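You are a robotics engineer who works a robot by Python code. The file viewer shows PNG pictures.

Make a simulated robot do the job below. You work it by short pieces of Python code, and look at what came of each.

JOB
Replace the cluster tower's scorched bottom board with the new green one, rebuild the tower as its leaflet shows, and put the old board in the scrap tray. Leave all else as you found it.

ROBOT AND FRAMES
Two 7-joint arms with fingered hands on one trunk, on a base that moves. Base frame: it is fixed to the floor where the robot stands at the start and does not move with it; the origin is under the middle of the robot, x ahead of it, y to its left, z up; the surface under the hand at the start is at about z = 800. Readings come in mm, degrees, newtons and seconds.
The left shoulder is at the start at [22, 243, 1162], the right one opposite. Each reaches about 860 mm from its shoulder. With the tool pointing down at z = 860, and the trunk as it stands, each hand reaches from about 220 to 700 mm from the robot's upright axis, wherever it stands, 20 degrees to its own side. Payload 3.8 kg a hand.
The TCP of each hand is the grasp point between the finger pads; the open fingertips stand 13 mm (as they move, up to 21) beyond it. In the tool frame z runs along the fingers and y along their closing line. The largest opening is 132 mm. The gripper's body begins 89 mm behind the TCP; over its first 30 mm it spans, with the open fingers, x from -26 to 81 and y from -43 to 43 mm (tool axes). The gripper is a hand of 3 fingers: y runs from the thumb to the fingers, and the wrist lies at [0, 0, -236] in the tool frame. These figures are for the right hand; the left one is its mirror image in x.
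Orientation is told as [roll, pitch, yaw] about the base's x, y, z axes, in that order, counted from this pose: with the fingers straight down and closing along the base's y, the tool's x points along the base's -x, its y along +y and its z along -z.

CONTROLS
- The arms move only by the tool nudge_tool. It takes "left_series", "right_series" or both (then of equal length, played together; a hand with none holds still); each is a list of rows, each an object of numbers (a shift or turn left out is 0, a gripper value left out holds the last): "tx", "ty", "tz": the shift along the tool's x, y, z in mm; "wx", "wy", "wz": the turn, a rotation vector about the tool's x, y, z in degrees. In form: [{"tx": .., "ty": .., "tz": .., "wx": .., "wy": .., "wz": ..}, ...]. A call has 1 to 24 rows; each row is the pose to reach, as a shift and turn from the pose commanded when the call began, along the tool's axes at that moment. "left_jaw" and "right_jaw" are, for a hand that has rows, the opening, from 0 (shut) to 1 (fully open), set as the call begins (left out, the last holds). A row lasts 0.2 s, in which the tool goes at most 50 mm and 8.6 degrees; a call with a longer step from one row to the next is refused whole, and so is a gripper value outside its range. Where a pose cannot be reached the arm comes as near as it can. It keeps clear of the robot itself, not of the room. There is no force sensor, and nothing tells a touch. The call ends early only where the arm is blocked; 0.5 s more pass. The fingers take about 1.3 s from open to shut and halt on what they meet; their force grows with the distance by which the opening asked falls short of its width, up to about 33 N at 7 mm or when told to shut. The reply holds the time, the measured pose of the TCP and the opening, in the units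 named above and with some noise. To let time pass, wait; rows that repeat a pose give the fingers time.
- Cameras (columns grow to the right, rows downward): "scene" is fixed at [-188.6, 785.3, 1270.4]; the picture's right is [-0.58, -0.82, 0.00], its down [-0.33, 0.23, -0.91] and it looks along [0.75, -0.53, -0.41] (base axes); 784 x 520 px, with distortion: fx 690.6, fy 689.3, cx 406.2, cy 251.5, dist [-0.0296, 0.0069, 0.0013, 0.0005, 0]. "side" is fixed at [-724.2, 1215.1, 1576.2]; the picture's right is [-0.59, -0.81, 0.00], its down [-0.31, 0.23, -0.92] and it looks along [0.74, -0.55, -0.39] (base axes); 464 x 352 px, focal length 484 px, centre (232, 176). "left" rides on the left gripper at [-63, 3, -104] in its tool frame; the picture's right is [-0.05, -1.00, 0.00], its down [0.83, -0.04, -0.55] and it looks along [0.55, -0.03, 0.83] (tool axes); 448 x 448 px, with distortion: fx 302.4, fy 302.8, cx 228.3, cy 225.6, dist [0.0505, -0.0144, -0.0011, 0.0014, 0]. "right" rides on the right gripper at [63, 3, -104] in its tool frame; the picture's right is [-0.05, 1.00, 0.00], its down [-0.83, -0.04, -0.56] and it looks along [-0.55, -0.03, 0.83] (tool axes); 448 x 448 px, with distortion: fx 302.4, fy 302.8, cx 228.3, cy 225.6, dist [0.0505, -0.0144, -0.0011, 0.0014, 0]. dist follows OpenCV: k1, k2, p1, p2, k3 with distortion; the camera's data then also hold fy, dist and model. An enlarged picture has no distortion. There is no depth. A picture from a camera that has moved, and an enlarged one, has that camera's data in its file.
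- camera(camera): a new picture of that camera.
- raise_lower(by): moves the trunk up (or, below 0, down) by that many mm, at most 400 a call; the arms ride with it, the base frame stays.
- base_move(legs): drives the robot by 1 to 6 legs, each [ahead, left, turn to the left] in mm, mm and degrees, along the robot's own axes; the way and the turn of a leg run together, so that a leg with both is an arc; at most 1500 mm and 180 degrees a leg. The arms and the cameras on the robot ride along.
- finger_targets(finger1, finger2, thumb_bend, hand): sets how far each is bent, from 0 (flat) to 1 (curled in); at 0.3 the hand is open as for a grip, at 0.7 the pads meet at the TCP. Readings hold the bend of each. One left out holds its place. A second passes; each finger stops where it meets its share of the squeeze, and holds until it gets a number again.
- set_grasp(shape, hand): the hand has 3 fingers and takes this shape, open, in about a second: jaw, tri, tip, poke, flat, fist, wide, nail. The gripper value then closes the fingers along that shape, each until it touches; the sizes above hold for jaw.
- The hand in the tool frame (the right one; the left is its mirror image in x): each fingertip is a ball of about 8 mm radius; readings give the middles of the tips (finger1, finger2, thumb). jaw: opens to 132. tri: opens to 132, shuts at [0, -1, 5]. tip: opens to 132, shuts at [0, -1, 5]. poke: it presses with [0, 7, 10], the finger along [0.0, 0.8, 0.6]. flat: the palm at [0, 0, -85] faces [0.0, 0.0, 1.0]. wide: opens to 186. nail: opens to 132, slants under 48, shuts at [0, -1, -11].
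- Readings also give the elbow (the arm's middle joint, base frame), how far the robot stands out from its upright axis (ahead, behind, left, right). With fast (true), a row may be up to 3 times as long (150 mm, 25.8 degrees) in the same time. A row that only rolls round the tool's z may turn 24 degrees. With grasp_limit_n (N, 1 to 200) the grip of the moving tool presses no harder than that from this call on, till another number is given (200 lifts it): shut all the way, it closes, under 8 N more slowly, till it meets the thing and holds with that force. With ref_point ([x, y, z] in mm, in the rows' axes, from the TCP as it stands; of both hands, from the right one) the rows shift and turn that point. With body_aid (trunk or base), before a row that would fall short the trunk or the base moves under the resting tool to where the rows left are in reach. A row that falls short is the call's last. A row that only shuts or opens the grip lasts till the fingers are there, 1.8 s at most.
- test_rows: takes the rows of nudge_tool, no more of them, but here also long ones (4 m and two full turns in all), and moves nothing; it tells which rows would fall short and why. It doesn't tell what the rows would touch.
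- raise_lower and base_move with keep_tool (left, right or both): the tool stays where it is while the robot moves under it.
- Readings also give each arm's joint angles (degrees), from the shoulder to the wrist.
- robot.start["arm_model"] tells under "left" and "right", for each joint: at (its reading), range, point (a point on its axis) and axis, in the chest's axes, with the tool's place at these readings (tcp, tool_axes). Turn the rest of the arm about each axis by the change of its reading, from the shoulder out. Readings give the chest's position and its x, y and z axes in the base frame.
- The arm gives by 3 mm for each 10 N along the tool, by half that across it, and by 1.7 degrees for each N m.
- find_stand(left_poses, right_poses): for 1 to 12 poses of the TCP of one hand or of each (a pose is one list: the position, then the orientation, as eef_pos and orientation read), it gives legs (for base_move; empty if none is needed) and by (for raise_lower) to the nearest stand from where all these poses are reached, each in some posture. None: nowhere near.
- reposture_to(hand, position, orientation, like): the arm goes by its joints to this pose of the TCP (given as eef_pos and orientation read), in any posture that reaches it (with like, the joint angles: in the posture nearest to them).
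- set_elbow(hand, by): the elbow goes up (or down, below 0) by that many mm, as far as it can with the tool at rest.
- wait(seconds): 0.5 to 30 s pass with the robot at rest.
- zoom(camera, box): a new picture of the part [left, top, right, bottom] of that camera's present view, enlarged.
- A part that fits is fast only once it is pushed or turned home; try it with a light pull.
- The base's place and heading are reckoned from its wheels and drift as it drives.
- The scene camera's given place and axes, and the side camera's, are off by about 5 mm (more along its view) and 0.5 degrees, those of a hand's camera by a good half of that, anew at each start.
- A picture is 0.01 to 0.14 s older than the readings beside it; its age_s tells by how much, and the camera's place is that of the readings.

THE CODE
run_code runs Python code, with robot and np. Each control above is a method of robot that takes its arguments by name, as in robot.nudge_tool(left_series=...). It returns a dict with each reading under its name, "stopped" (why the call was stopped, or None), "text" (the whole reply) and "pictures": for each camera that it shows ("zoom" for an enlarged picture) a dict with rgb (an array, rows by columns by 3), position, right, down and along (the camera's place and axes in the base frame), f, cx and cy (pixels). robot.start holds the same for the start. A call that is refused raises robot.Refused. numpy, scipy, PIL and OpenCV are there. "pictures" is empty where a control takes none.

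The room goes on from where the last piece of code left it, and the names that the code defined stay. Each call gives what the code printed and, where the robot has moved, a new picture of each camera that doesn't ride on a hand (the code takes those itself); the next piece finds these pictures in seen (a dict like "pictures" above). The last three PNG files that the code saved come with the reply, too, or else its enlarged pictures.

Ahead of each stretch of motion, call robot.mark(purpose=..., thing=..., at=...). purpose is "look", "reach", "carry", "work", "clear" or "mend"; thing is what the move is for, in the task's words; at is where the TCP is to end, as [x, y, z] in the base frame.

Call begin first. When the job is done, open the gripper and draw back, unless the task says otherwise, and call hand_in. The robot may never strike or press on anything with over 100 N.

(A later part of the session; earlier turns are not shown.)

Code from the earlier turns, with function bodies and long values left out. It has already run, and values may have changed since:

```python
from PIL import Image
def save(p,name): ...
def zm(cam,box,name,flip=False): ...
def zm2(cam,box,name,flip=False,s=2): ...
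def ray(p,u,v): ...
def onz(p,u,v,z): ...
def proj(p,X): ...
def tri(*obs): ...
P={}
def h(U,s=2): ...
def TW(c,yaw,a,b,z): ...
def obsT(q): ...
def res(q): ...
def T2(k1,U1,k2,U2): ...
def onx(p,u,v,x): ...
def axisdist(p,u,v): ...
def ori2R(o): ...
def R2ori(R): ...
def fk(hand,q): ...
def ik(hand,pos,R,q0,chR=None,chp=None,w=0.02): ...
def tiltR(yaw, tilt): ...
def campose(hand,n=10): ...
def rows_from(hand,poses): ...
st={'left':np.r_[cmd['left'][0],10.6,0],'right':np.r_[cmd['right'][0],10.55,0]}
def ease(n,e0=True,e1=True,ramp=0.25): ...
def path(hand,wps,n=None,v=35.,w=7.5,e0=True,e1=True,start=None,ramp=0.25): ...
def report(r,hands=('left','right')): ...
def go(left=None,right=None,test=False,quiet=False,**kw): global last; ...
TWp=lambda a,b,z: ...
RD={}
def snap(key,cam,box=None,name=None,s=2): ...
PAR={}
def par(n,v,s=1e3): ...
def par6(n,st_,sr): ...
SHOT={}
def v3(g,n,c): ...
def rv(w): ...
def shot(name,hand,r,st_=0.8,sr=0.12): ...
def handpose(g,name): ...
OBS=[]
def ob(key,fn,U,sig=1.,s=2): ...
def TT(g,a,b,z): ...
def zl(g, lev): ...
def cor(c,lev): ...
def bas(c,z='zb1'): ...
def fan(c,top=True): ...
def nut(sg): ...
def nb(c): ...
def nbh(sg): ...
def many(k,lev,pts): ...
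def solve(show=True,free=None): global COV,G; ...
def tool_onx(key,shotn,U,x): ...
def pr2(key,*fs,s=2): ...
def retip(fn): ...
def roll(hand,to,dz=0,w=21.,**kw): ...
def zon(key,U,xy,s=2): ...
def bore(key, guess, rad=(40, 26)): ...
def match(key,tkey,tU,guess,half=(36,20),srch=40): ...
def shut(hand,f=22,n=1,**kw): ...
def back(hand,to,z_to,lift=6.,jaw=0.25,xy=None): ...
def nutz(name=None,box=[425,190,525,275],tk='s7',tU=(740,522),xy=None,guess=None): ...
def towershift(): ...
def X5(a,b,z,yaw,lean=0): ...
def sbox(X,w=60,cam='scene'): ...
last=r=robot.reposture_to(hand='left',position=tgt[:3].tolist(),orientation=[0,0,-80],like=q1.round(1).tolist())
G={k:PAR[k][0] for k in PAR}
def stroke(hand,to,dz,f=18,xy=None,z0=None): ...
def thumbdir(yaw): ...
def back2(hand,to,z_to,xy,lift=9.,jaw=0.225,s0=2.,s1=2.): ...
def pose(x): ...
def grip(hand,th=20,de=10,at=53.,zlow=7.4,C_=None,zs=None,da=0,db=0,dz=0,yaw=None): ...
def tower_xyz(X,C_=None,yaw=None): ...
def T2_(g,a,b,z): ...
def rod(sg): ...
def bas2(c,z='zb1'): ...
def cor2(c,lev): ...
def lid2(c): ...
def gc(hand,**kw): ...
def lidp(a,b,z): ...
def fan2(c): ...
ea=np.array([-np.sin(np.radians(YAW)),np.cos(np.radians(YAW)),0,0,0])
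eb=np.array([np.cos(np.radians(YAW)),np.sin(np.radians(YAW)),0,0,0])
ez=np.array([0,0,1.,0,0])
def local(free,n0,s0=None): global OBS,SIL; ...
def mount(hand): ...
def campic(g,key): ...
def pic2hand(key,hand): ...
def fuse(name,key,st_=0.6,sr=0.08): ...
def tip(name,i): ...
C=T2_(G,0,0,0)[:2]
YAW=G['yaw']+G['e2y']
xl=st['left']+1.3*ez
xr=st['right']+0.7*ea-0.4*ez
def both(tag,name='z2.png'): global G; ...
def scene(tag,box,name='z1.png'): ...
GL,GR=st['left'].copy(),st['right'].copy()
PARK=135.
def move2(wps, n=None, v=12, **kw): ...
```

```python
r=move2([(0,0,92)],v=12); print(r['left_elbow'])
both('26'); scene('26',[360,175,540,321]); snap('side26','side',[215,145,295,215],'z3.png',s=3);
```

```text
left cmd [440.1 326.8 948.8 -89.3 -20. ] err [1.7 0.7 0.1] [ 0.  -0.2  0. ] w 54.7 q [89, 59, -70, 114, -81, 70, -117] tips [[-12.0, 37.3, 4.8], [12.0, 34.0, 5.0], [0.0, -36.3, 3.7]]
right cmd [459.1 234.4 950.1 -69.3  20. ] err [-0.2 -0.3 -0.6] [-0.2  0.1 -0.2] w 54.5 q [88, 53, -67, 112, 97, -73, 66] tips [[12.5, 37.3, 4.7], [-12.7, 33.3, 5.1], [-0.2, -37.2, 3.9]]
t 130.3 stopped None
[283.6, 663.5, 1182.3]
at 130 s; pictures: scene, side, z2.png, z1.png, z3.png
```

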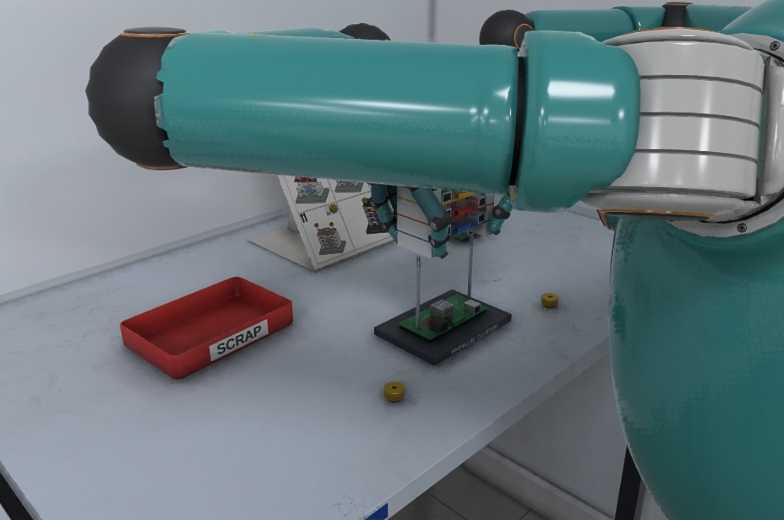

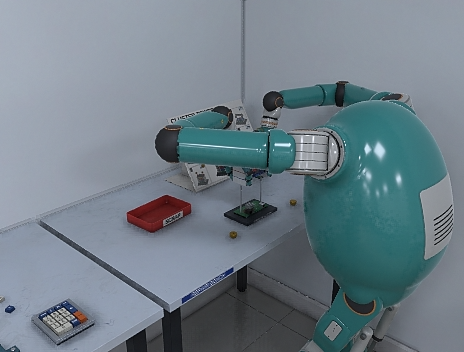

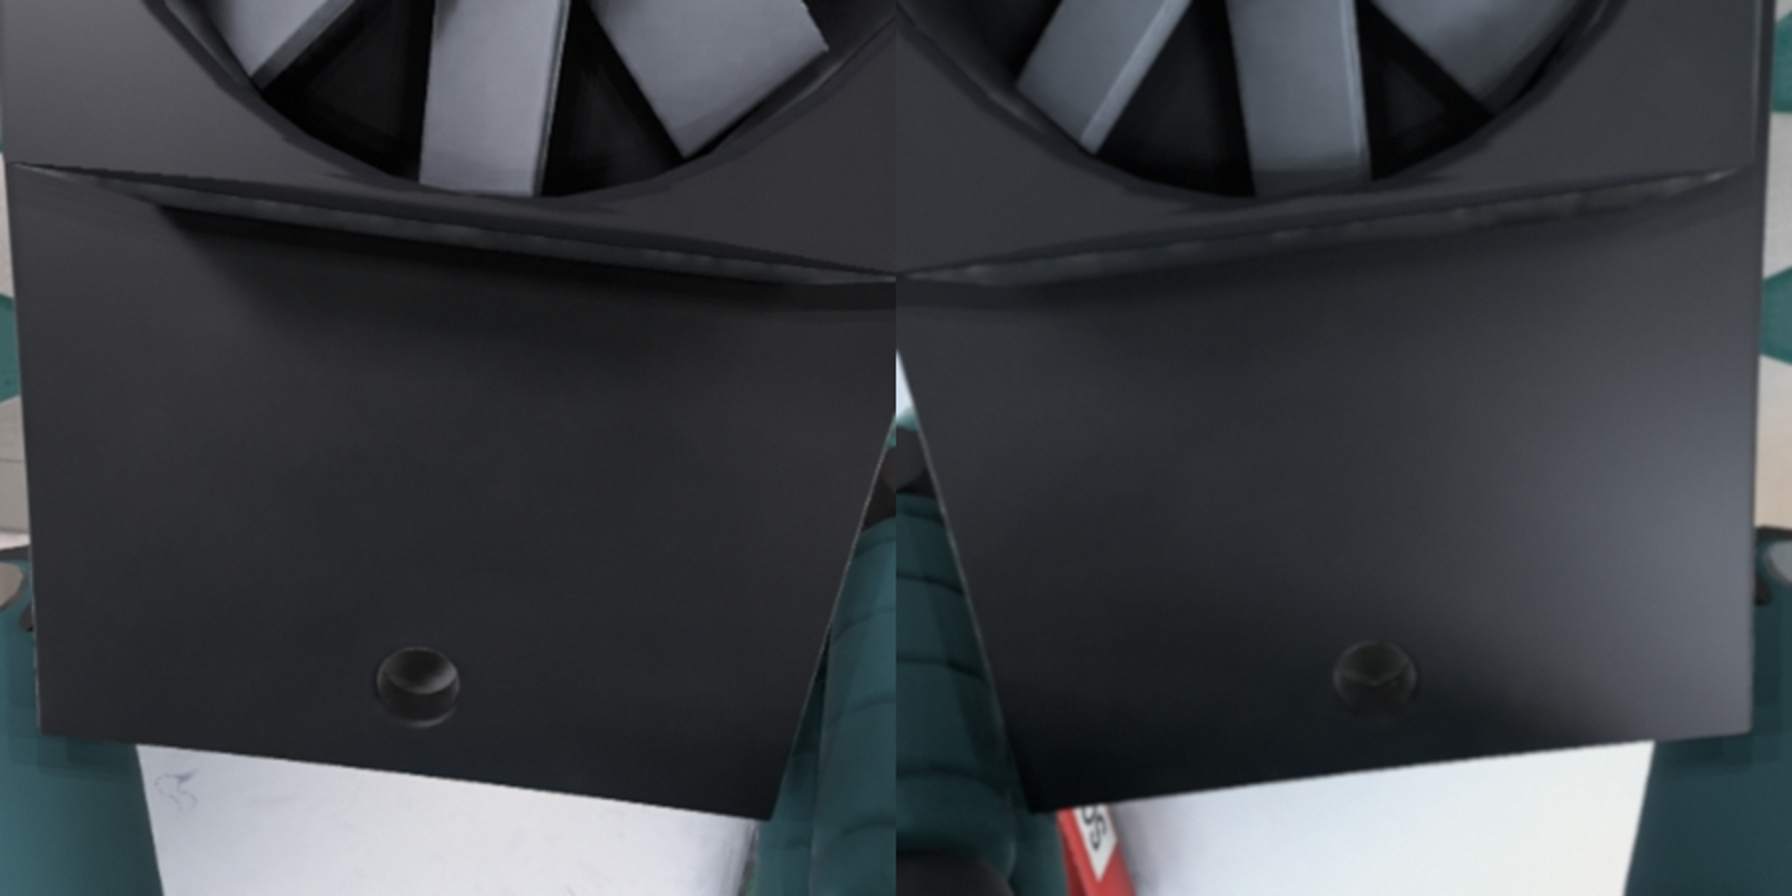

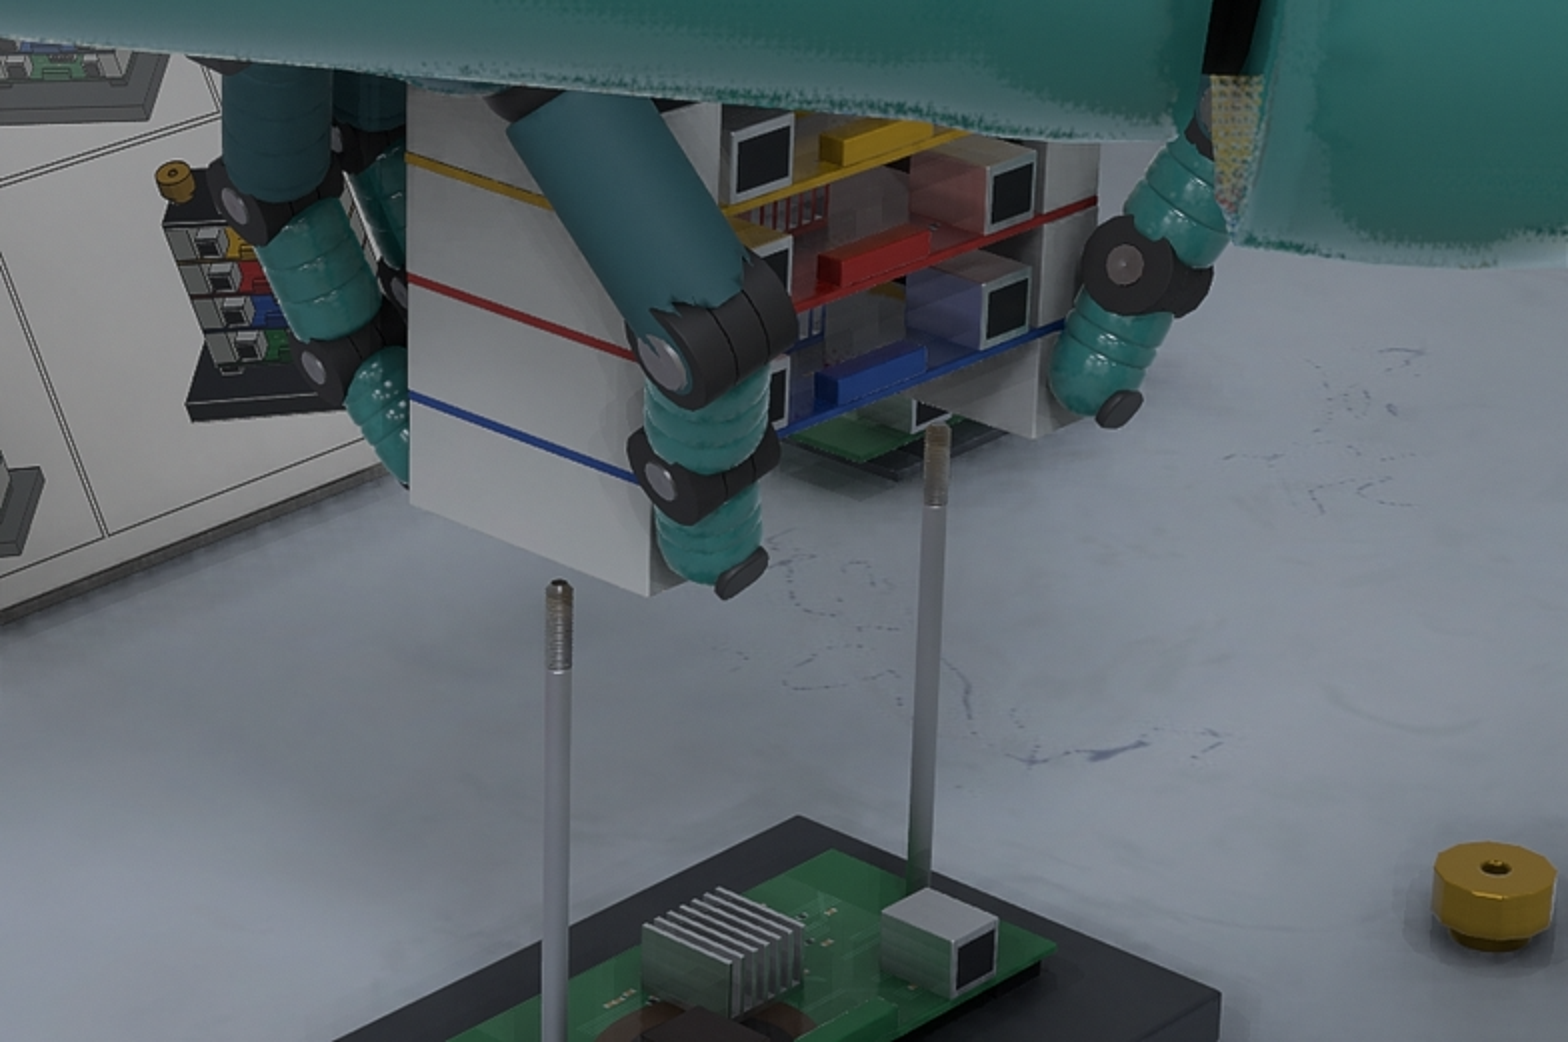

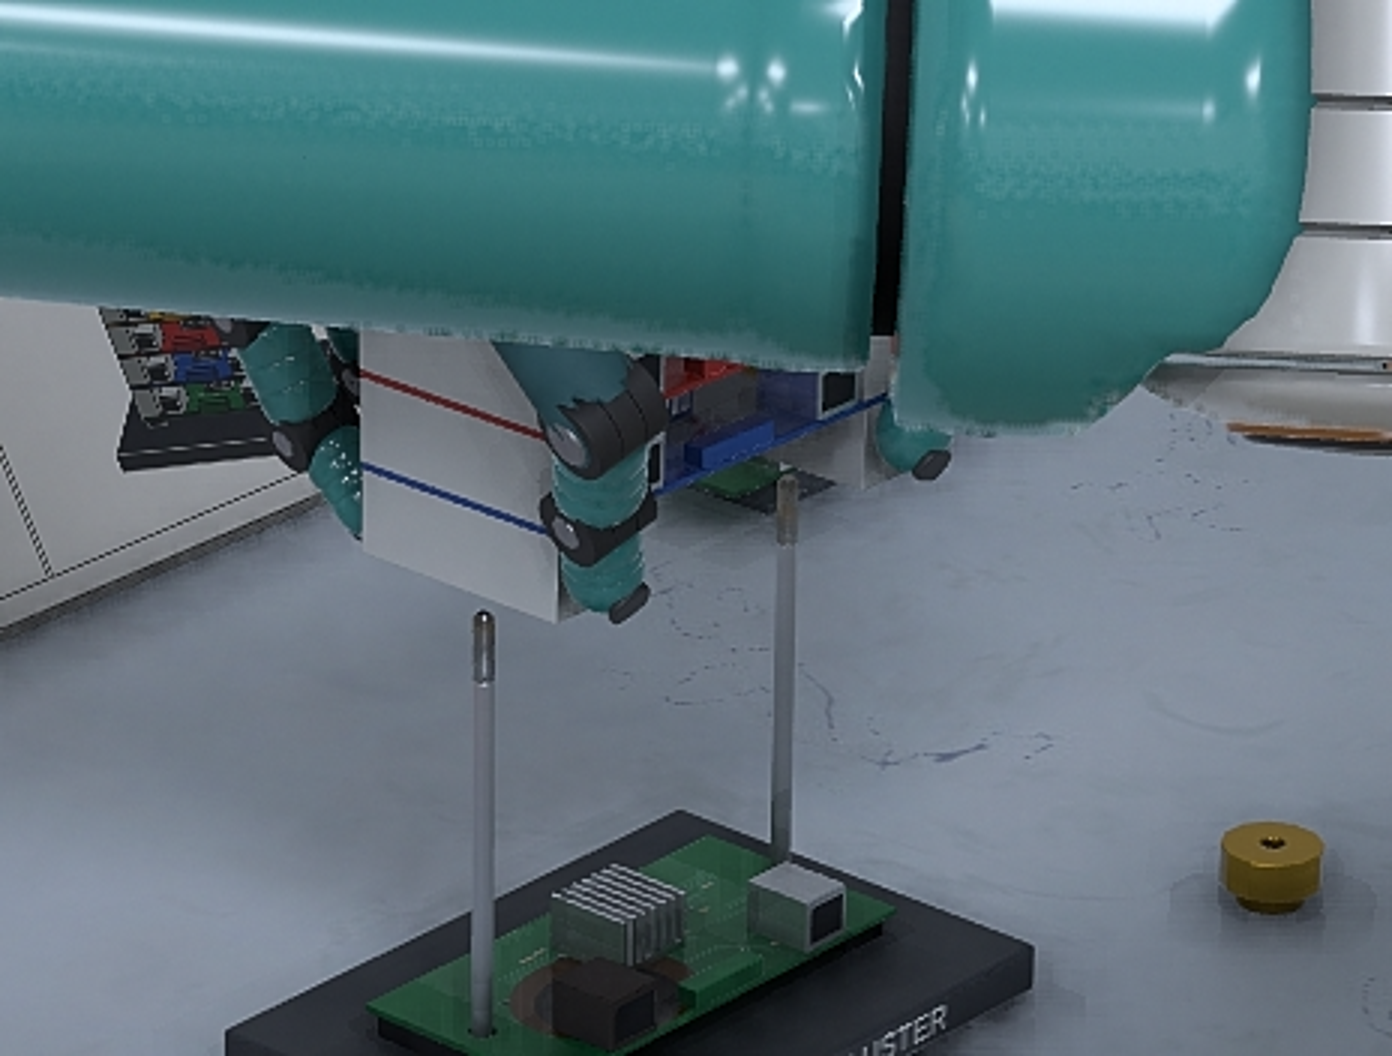

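```python
scene('26L',[395,222,465,268],None); scene('26R',[450,208,520,254],None)
HL,HR=st['left'].copy(),st['right'].copy()
r=move2([(0,40,2),(0,105,-6),(0,132,-50),(0,PARK,-100),(0,PARK,-129.5)],v=16,ramp=0.2); print(r['left_elbow'])
both('27'); scene('27',sbox(TW(C,YAW,0,PARK,835),75))
```

```text
left cmd [572.7 352.  819.3 -89.3 -20. ] err [ 0.8 -1.   1.4] [-0.1 -0.1  0.2] w 54.4 q [82, 40, -74, 72, -82, 66, -145] tips [[-12.0, 37.3, 4.8], [12.0, 34.0, 5.0], [0.0, -36.3, 3.7]]
right cmd [591.8 259.6 820.6 -69.3  20. ] err [ 1.  -0.4  1.7] [-0.1 -0.2 -0.1] w 54.4 q [81, 35, -70, 69, 94, -69, 36] tips [[12.5, 37.3, 4.7], [-12.7, 33.3, 5.1], [-0.2, -37.2, 3.9]]
t 134.2 stopped None
[325.9, 591.5, 1102.8]
at 134 s; pictures: scene, side, z2.png, z1.png
```

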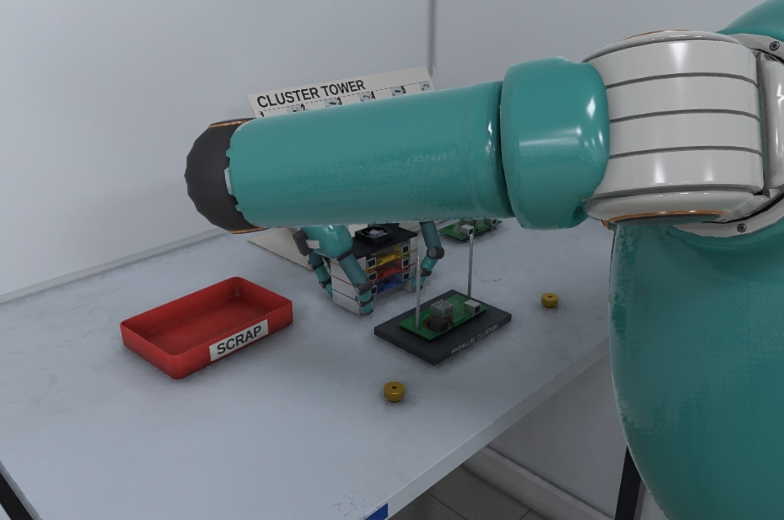

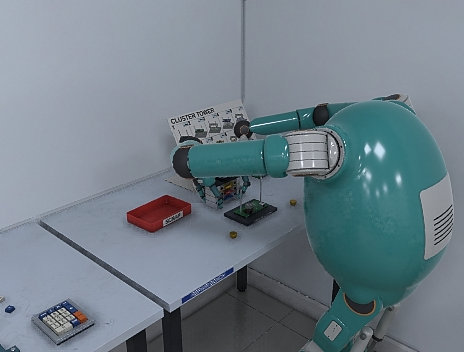

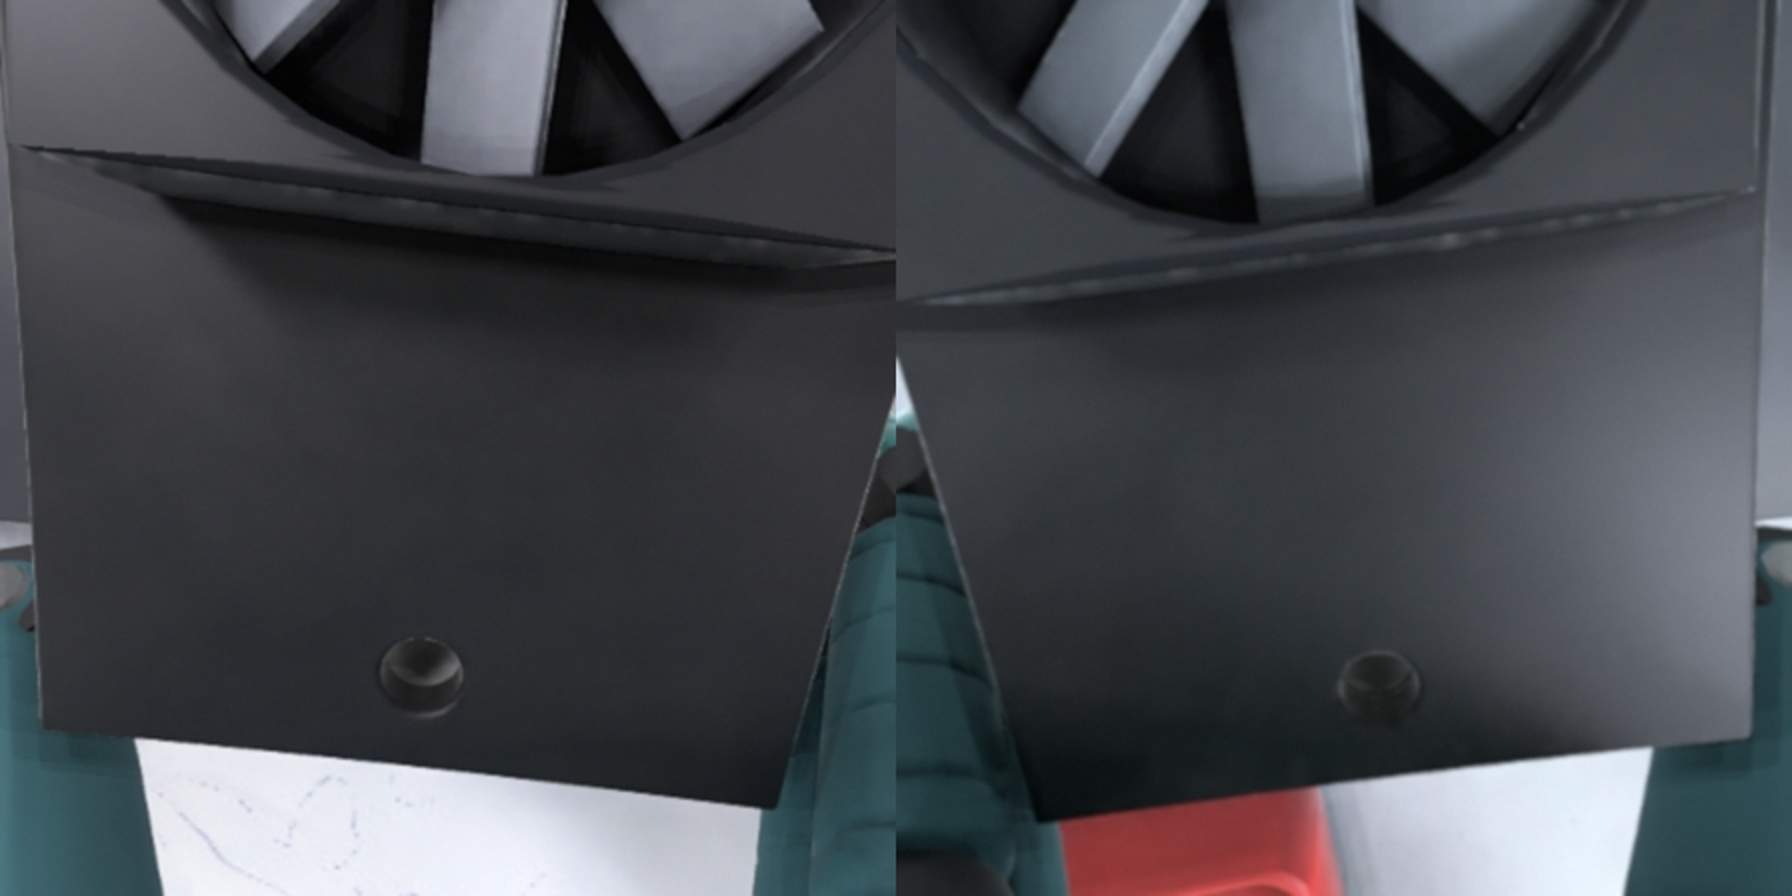

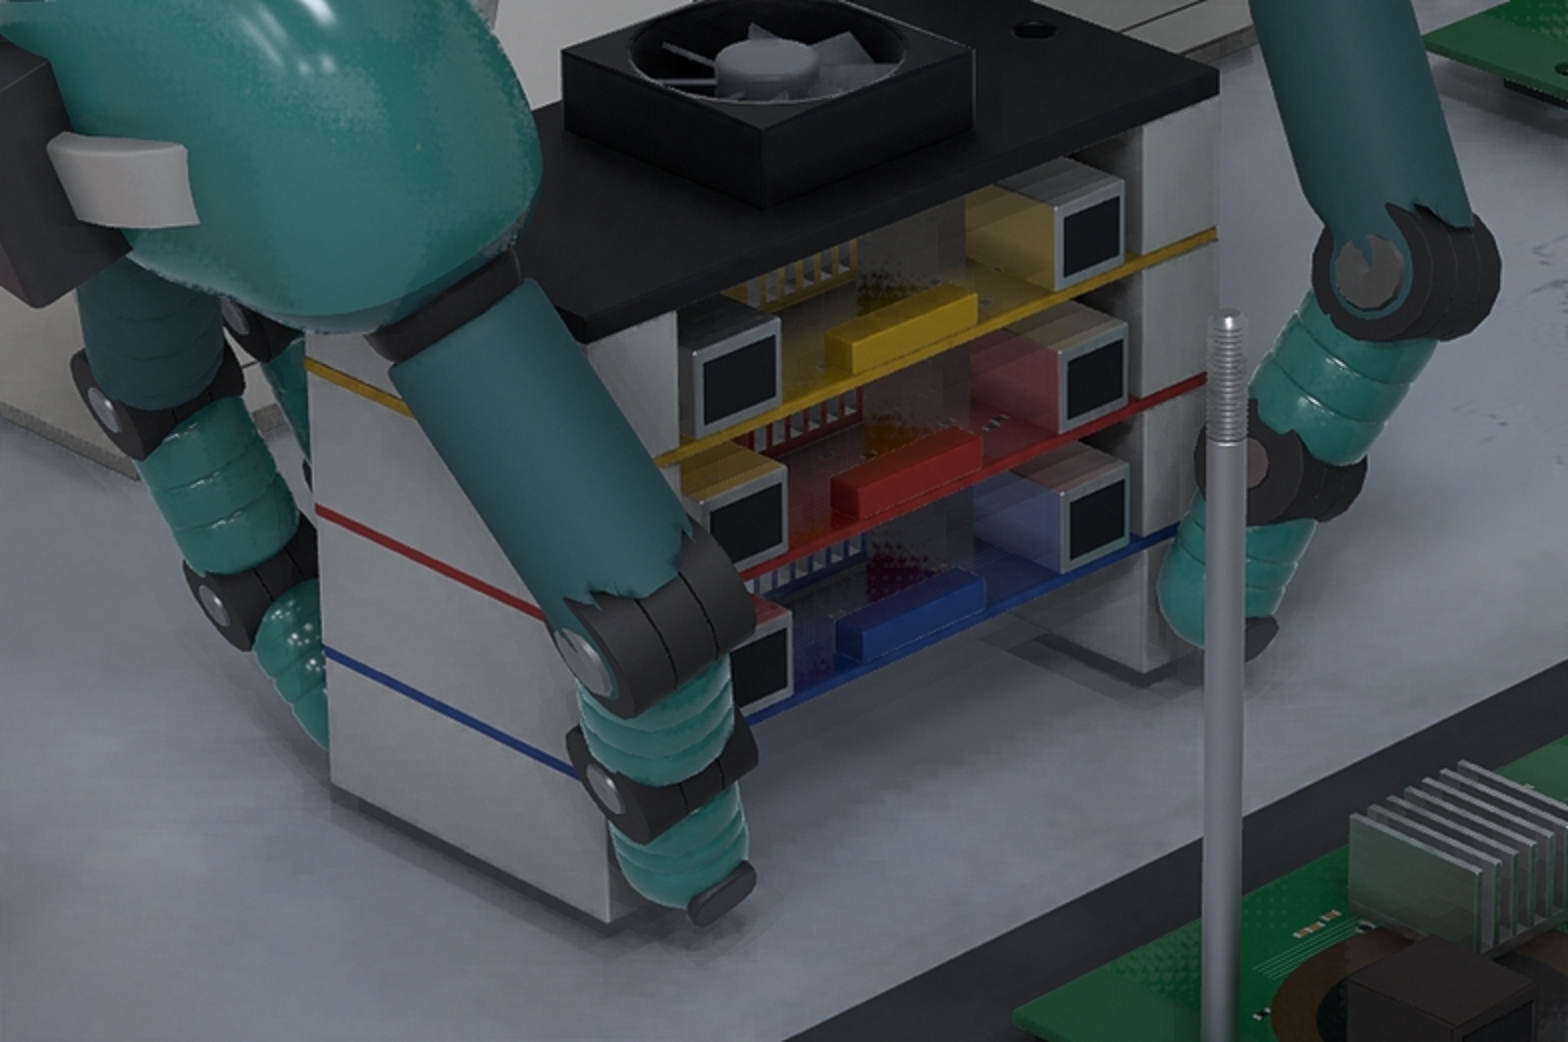

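```python
par('blk',44.,1.0)
def stackpar(n,c,z,yaw):
    par(n+'x',c[0]);par(n+'y',c[1]);par(n+'z',z);par(n+'yaw',yaw);par(n+'ra',0.,2);par(n+'rb',0.,2)
    par(n+'la',-0.6,0.8);par(n+'lb',0.,0.8);par(n+'ly',0.,0.5)
def stackR(g,n): # columns: a, b, up   (left-handed order, used only to place points)
    yw=np.radians(g[n+'yaw']); A=np.array([-np.sin(yw),np.cos(yw),0]);B=np.array([np.cos(yw),np.sin(yw),0])
    return rv(A*g[n+'ra']+B*g[n+'rb'])@np.array([A,B,[0,0,1]]).T
def SP(n,fa,fb,lev,lid=False):
    def f(g):
        a=fa(g) if callable(fa) else fa*g['L']/2; b=fb(g) if callable(fb) else fb*g['W']/2
        z=(g['zf'] if lev=='fan' else zl(g,lev))-zl(g,'0t')
        if lid:
            t=np.radians(g[n+'ly']); a,b=a*np.cos(t)+b*np.sin(t)+g[n+'la'],b*np.cos(t)-a*np.sin(t)+g[n+'lb']
        return np.array([g[n+'x'],g[n+'y'],g[n+'z']])+stackR(g,n)@[a,b,z]
    return f
fF=lambda s:(lambda g:s*g['F']/2); fH=lambda s:(lambda g:s*g['hs']/2); f0=lambda g:0.; fB=lambda s:(lambda g:s*g['blk'])
def handobs(n,tag,rfr,rbr,rh,lfl,lbl,lh):
    for k,fn,U in [('r',SP(n,-1,-1,'lid1',1),rfr),('r',SP(n,-1,1,'lid1',1),rbr),('r',SP(n,fH(-1),f0,'lid1',1),rh),('l',SP(n,1,-1,'lid1',1),lfl),('l',SP(n,1,1,'lid1',1),lbl),('l',SP(n,fH(1),f0,'lid1',1),lh)]:
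        if U: ob(k+tag,fn,(U[0]-(896 if k=='l' else 0),U[1]),2)
def showstack(n):
    print({k:(round(G[n+k],2),round(COV.get(n+k,0),2)) for k in('x','y','z','yaw','ra','rb','la','lb','ly')},'blk',round(G['blk'],2))
    for lev,lid in(('0t',0),('lid1',1)):
        print(lev,'holes (a,b,z)',[tower_xyz(SP(n,fH(s),f0,lev,lid)(G)).round(2).tolist() for s in(1,-1)])
n0=len(OBS); n='K27'; stackpar(n,TW(C,YAW,0,PARK,0),804,YAW)
for fn,U in [(SP(n,1,1,'0t'),(331,784)),(SP(n,1,-1,'0t'),(609,922)),(SP(n,fB(-1),-1,'0t'),(1143,671)),(SP(n,1,1,'1t'),(323,647)),(SP(n,1,1,'2t'),(316,504)),(SP(n,1,1,'3t'),(305,358)),(SP(n,-1,-1,'3t'),(1216,229)),(SP(n,-1,-1,'lid1',1),(1218,70)),(SP(n,1,-1,'lid0',1),(586,343)),(SP(n,fF(1),fF(1),'fan',1),(563,50)),(SP(n,fF(-1),fF(-1),'fan',1),(974,48)),(SP(n,fH(-1),f0,'lid1',1),(1035,30))]: ob('s27',fn,U)
handobs(n,'27',(43,729),(775,808),(421,677),(1751,737),(1040,823),(1379,688))
local(lambda k:k.startswith(('K27','R27','L27','blk')),n0); showstack(n)
for hd,sn in(('left','L27'),('right','R27')):
    p,R=handpose(G,sn); print(sn,'off',p-st[hd][:3]); print(tower_xyz([tip(sn,i)(G) for i in range(3)]))
n0=len(OBS); n='K26'; stackpar(n,C,934,YAW)
for fn,U in [(SP(n,1,1,'0t'),(411,503)),(SP(n,1,-1,'0t'),(649,597)),(SP(n,fB(-1),-1,'0t'),(1033,439)),(SP(n,1,1,'1t'),(409,390)),(SP(n,1,1,'2t'),(408,272)),(SP(n,1,1,'3t'),(405,153)),(SP(n,-1,-1,'2t'),(1097,196))]: ob('s26',fn,U)
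handobs(n,'26',(41,733),(771,820),(418,687),(1751,731),(1032,813),(1375,680))
local(lambda k:k.startswith(('K26','R26','L26')),n0); showstack(n)
for hd,sn in(('left','L26'),('right','R26')):
    p,R=handpose(G,sn); print(sn,'off',p-RD[sn.lower()]['st'][hd][:3]); print(tower_xyz([tip(sn,i)(G) for i in range(3)]))
```

```text
res [('s27', [-2.9, 3.1]), ('s27', [-1.6, 3.4]), ('s27', [0.1, 1.7]), ('s27', [-1.3, -0.7]), ('s27', [-0.8, -1.0]), ('s27', [3.5, -0.8]), ('s27', [2.6, -5.8]), ('s27', [1.8, -1.0]), ('s27', [1.0, -0.1]), ('s27', [-1.7, -0.0]), ('s27', [0.1, 0.3]), ('s27', [-0.1, 0.8]), ('r27', [1.5, 1.3]), ('r27', [-1.5, -0.4]), ('r27', [1.0, 0.8]), ('l27', [-1.7, -0.2]), ('l27', [-0.3, -1.0]), ('l27', [0.8, 2.8])]
{'x': (np.float64(582.51), np.float64(0.42)), 'y': (np.float64(306.44), np.float64(0.3)), 'z': (np.float64(804.58), np.float64(0.2)), 'yaw': (np.float64(11.34), np.float64(0.23)), 'ra': (np.float64(-0.01), np.float64(0.2)), 'rb': (np.float64(-0.03), np.float64(0.13)), 'la': (np.float64(0.5), np.float64(0.26)), 'lb': (np.float64(-0.26), np.float64(0.34)), 'ly': (np.float64(-0.27), np.float64(0.24))} blk 44.83
0t holes (a,b,z) [[52.71, 134.65, 804.56], [-51.55, 135.77, 804.61]]
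lid1 holes (a,b,z) [[53.25, 134.62, 894.39], [-51.01, 135.25, 894.44]]
L27 off [ 1.06 -0.18  0.96]
[[ 27.63 169.59 819.92]
 [ 50.4  170.21 811.64]
 [ 51.6   99.05 816.43]]
R27 off [ 1.27 -0.59  1.1 ]
[[-28.83 171.24 821.33]
 [-51.75 171.2  813.17]
 [-53.03  99.85 817.81]]
res [('s26', [-3.2, 3.2]), ('s26', [-1.9, 1.2]), ('s26', [0.1, 0.3]), ('s26', [-0.8, 0.4]), ('s26', [0.6, 0.2]), ('s26', [4.0, -1.4]), ('s26', [0.7, -2.3]), ('r26', [-1.1, 2.3]), ('r26', [0.3, -1.0]), ('r26', [1.2, -0.2]), ('l26', [0.9, 0.4]), ('l26', [-1.8, -1.5]), ('l26', [0.7, 0.5])]
{'x': (np.float64(449.04), np.float64(0.64)), 'y': (np.float64(282.01), np.float64(0.51)), 'z': (np.float64(933.44), np.float64(0.29)), 'yaw': (np.float64(10.72), np.float64(0.25)), 'ra': (np.float64(0.24), np.float64(0.26)), 'rb': (np.float64(0.73), np.float64(0.2)), 'la': (np.float64(0.21), np.float64(0.57)), 'lb': (np.float64(-0.28), np.float64(0.55)), 'ly': (np.float64(-0.09), np.float64(0.31))} blk 44.83
0t holes (a,b,z) [[53.56, -0.47, 934.11], [-50.7, -0.49, 932.78]]
lid1 holes (a,b,z) [[52.63, -0.28, 1023.93], [-51.63, -0.47, 1022.61]]
L26 off [0.88 0.56 0.57]
[[ 28.3   34.51 949.03]
 [ 51.08  35.18 940.8 ]
 [ 52.4  -35.98 945.51]]
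R26 off [ 0.22 -0.88 -0.65]
[[-28.94  35.14 948.84]
 [-51.86  35.05 940.68]
 [-53.14 -36.27 945.82]]
at 134 s; pictures: none, as the robot has not moved
```

```python
r=move2([(0,0,-5.2)],n=3)
both('28'); scene('28',sbox(TW(C,YAW,0,PARK,835),75))
for nme,U in dict(sp1BL=(333,778),sp1FL=(609,912),sp1R=(1143,664),thumbL=(690,890),fan=(763,130)).items():
    Um,s_=match('s28','s27',U,np.array(U)+[0,30],half=(14,10),srch=16); print(nme,(Um-U).tolist(),s_)
print(pr2('s28',SP('K27',1,-1,'0t')(G),SP('K27',1,-1,'0t')(G)-[0,0,4.7]))
```

```text
left cmd [572.7 352.  814.1 -89.3 -20. ] err [ 1.1 -0.3  4.5] [-0.1 -0.6  0.1] w 55.0 q [82, 40, -74, 72, -82, 66, -146] tips [[-12.0, 37.3, 4.8], [12.0, 34.0, 5.0], [0.0, -36.3, 3.7]]
right cmd [591.8 259.6 815.4 -69.3  20. ] err [ 1.7 -0.8  2.9] [ 0.1 -0.5 -0. ] w 54.4 q [81, 35, -70, 69, 94, -69, 36] tips [[12.5, 37.3, 4.7], [-12.7, 33.3, 5.1], [-0.2, -37.2, 3.9]]
t 134.9 stopped None
sp1BL [16, 16] 0.69
sp1FL [1, 14] 0.68
sp1R [-1, 18] 0.94
thumbL [-1, 14] 0.92
fan [14, 14] 0.71
[[607.0, 925.0], [608.0, 956.0]]
at 135 s; pictures: scene, side, z2.png, z1.png
```

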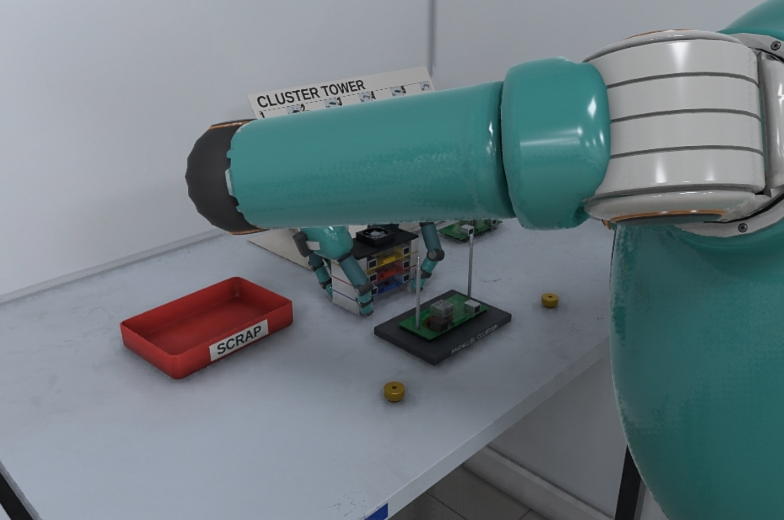

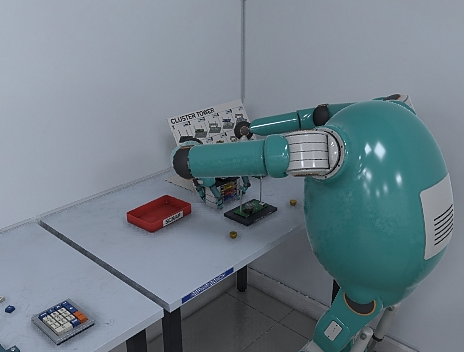

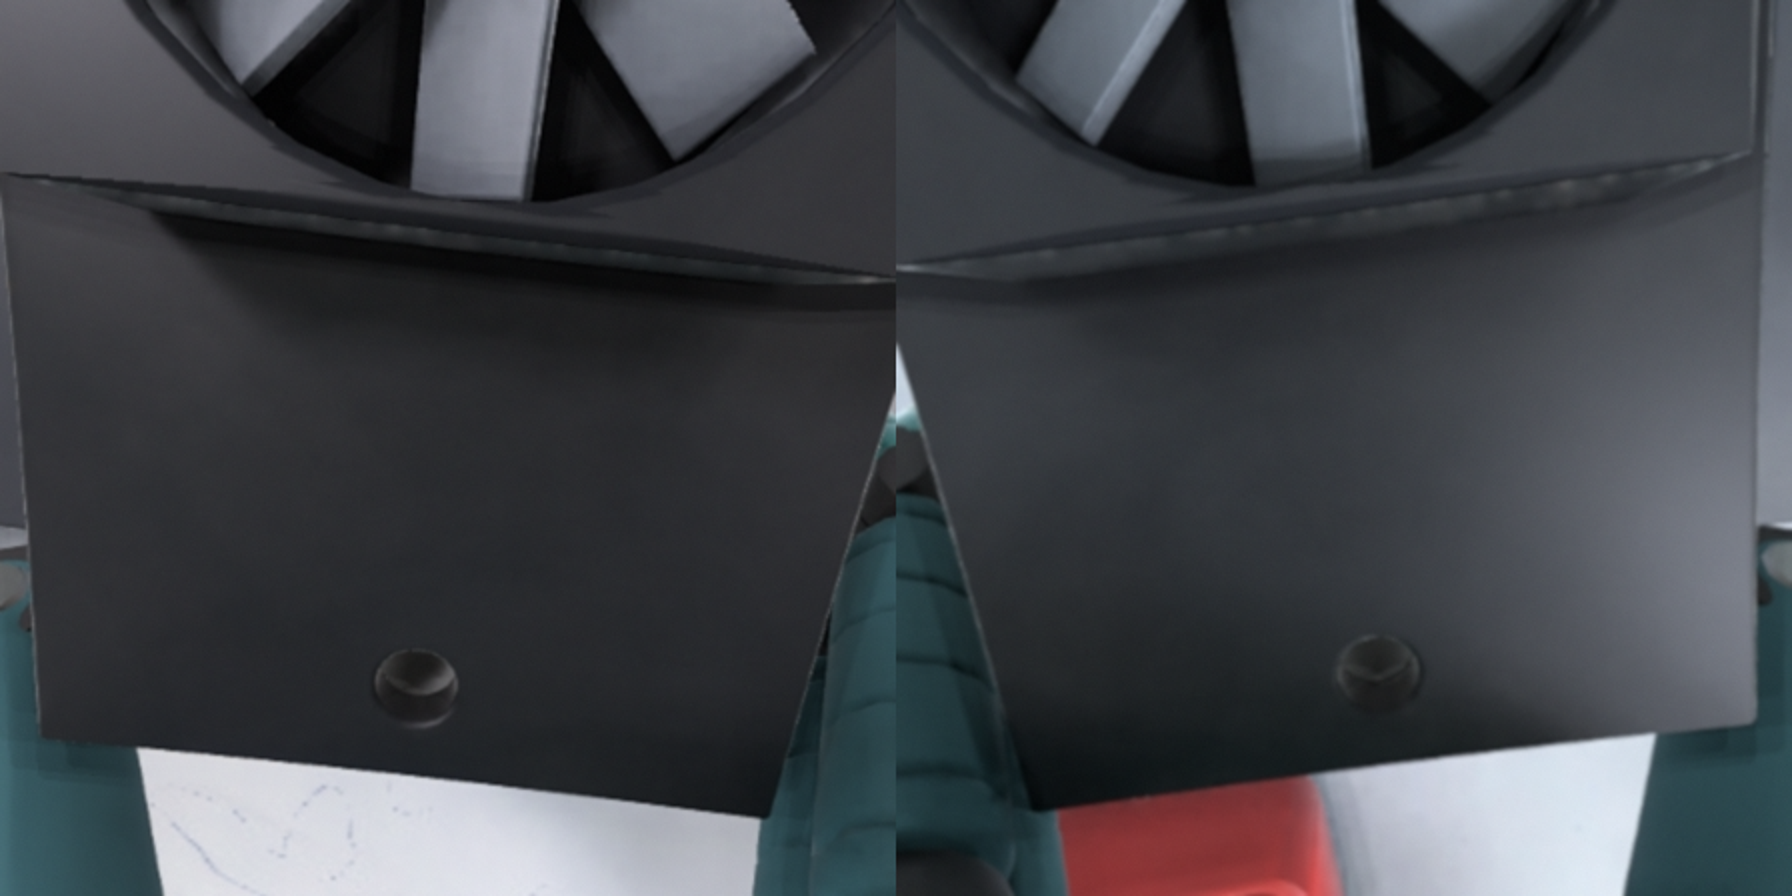

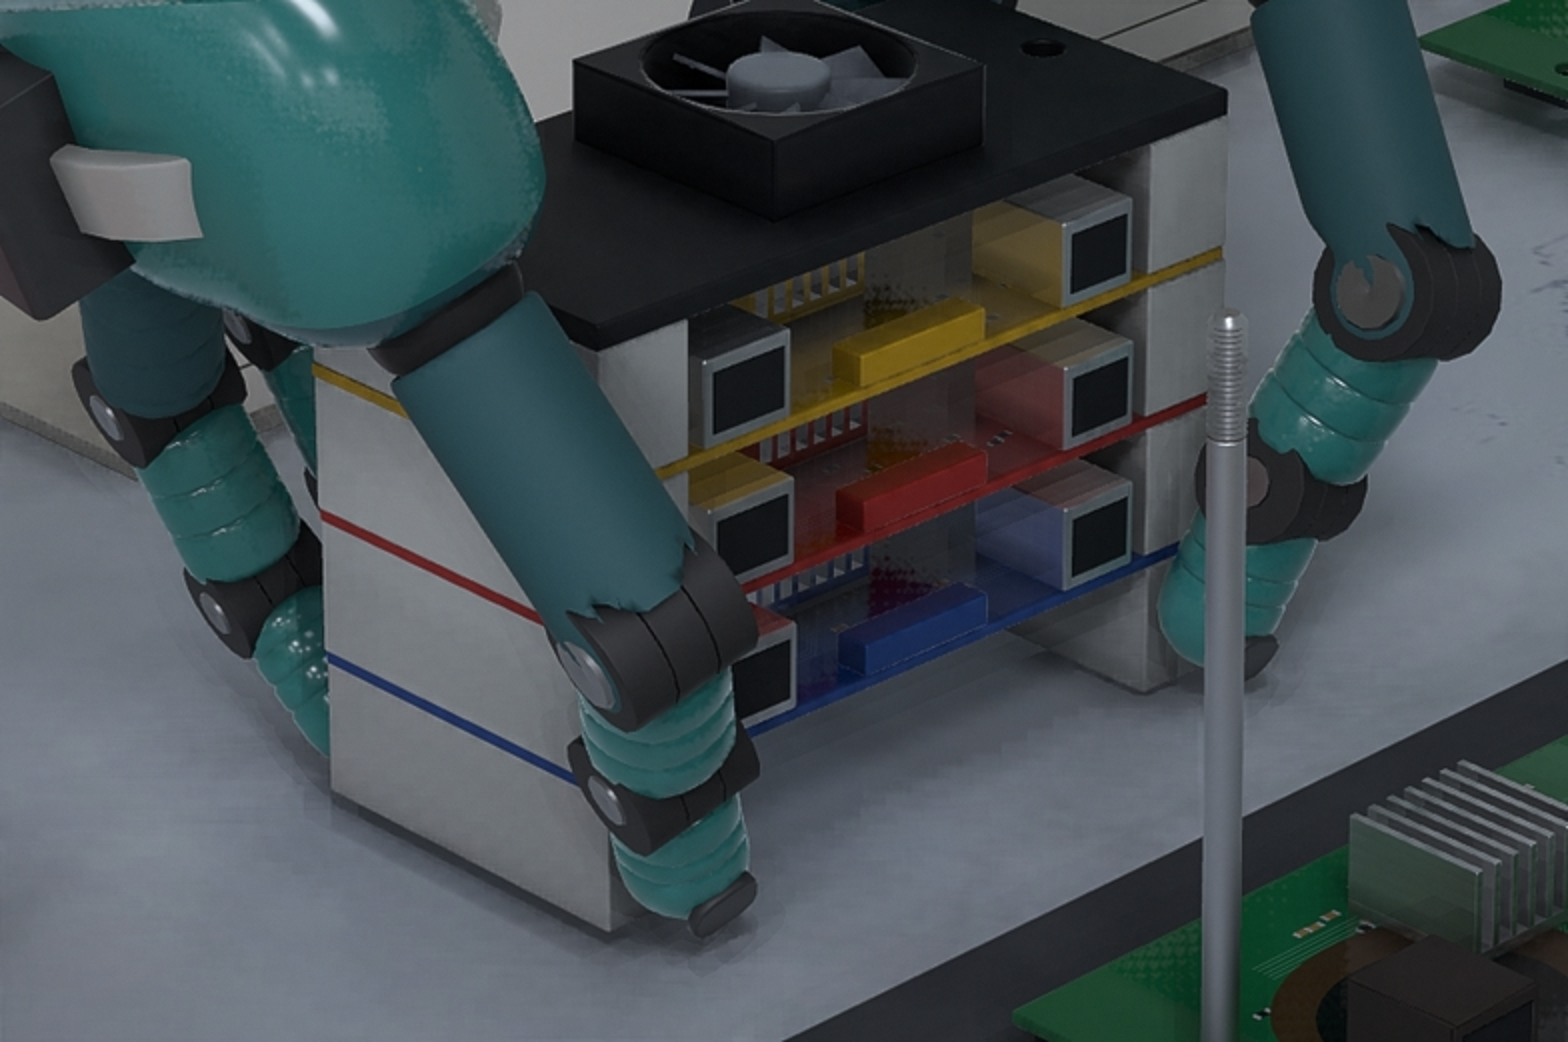

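```python
r=go(left=[st['left']]*5,right=[st['right']]*5,grasp_limit_n=1.0)
both('29'); scene('29',sbox(TW(C,YAW,0,PARK,835),75))
```

```text
left cmd [572.7 352.  814.1 -89.3 -20. ] err [ 0.6 -0.4  4.2] [ 0.  -0.8  0. ] w 56.8 q [82, 40, -74, 72, -82, 66, -146] tips [[-12.0, 37.3, 4.8], [12.0, 34.0, 5.0], [-0.3, -37.1, 3.3]]
right cmd [591.8 259.6 815.4 -69.3  20. ] err [ 1.6 -0.7  2.6] [ 0.1 -0.7 -0.1] w 56.5 q [81, 35, -70, 69, 93, -69, 36] tips [[12.5, 37.3, 4.7], [-12.7, 33.3, 5.1], [-0.1, -38.6, 3.4]]
t 136.2 stopped None
at 136 s; pictures: scene, side, z2.png, z1.png
```

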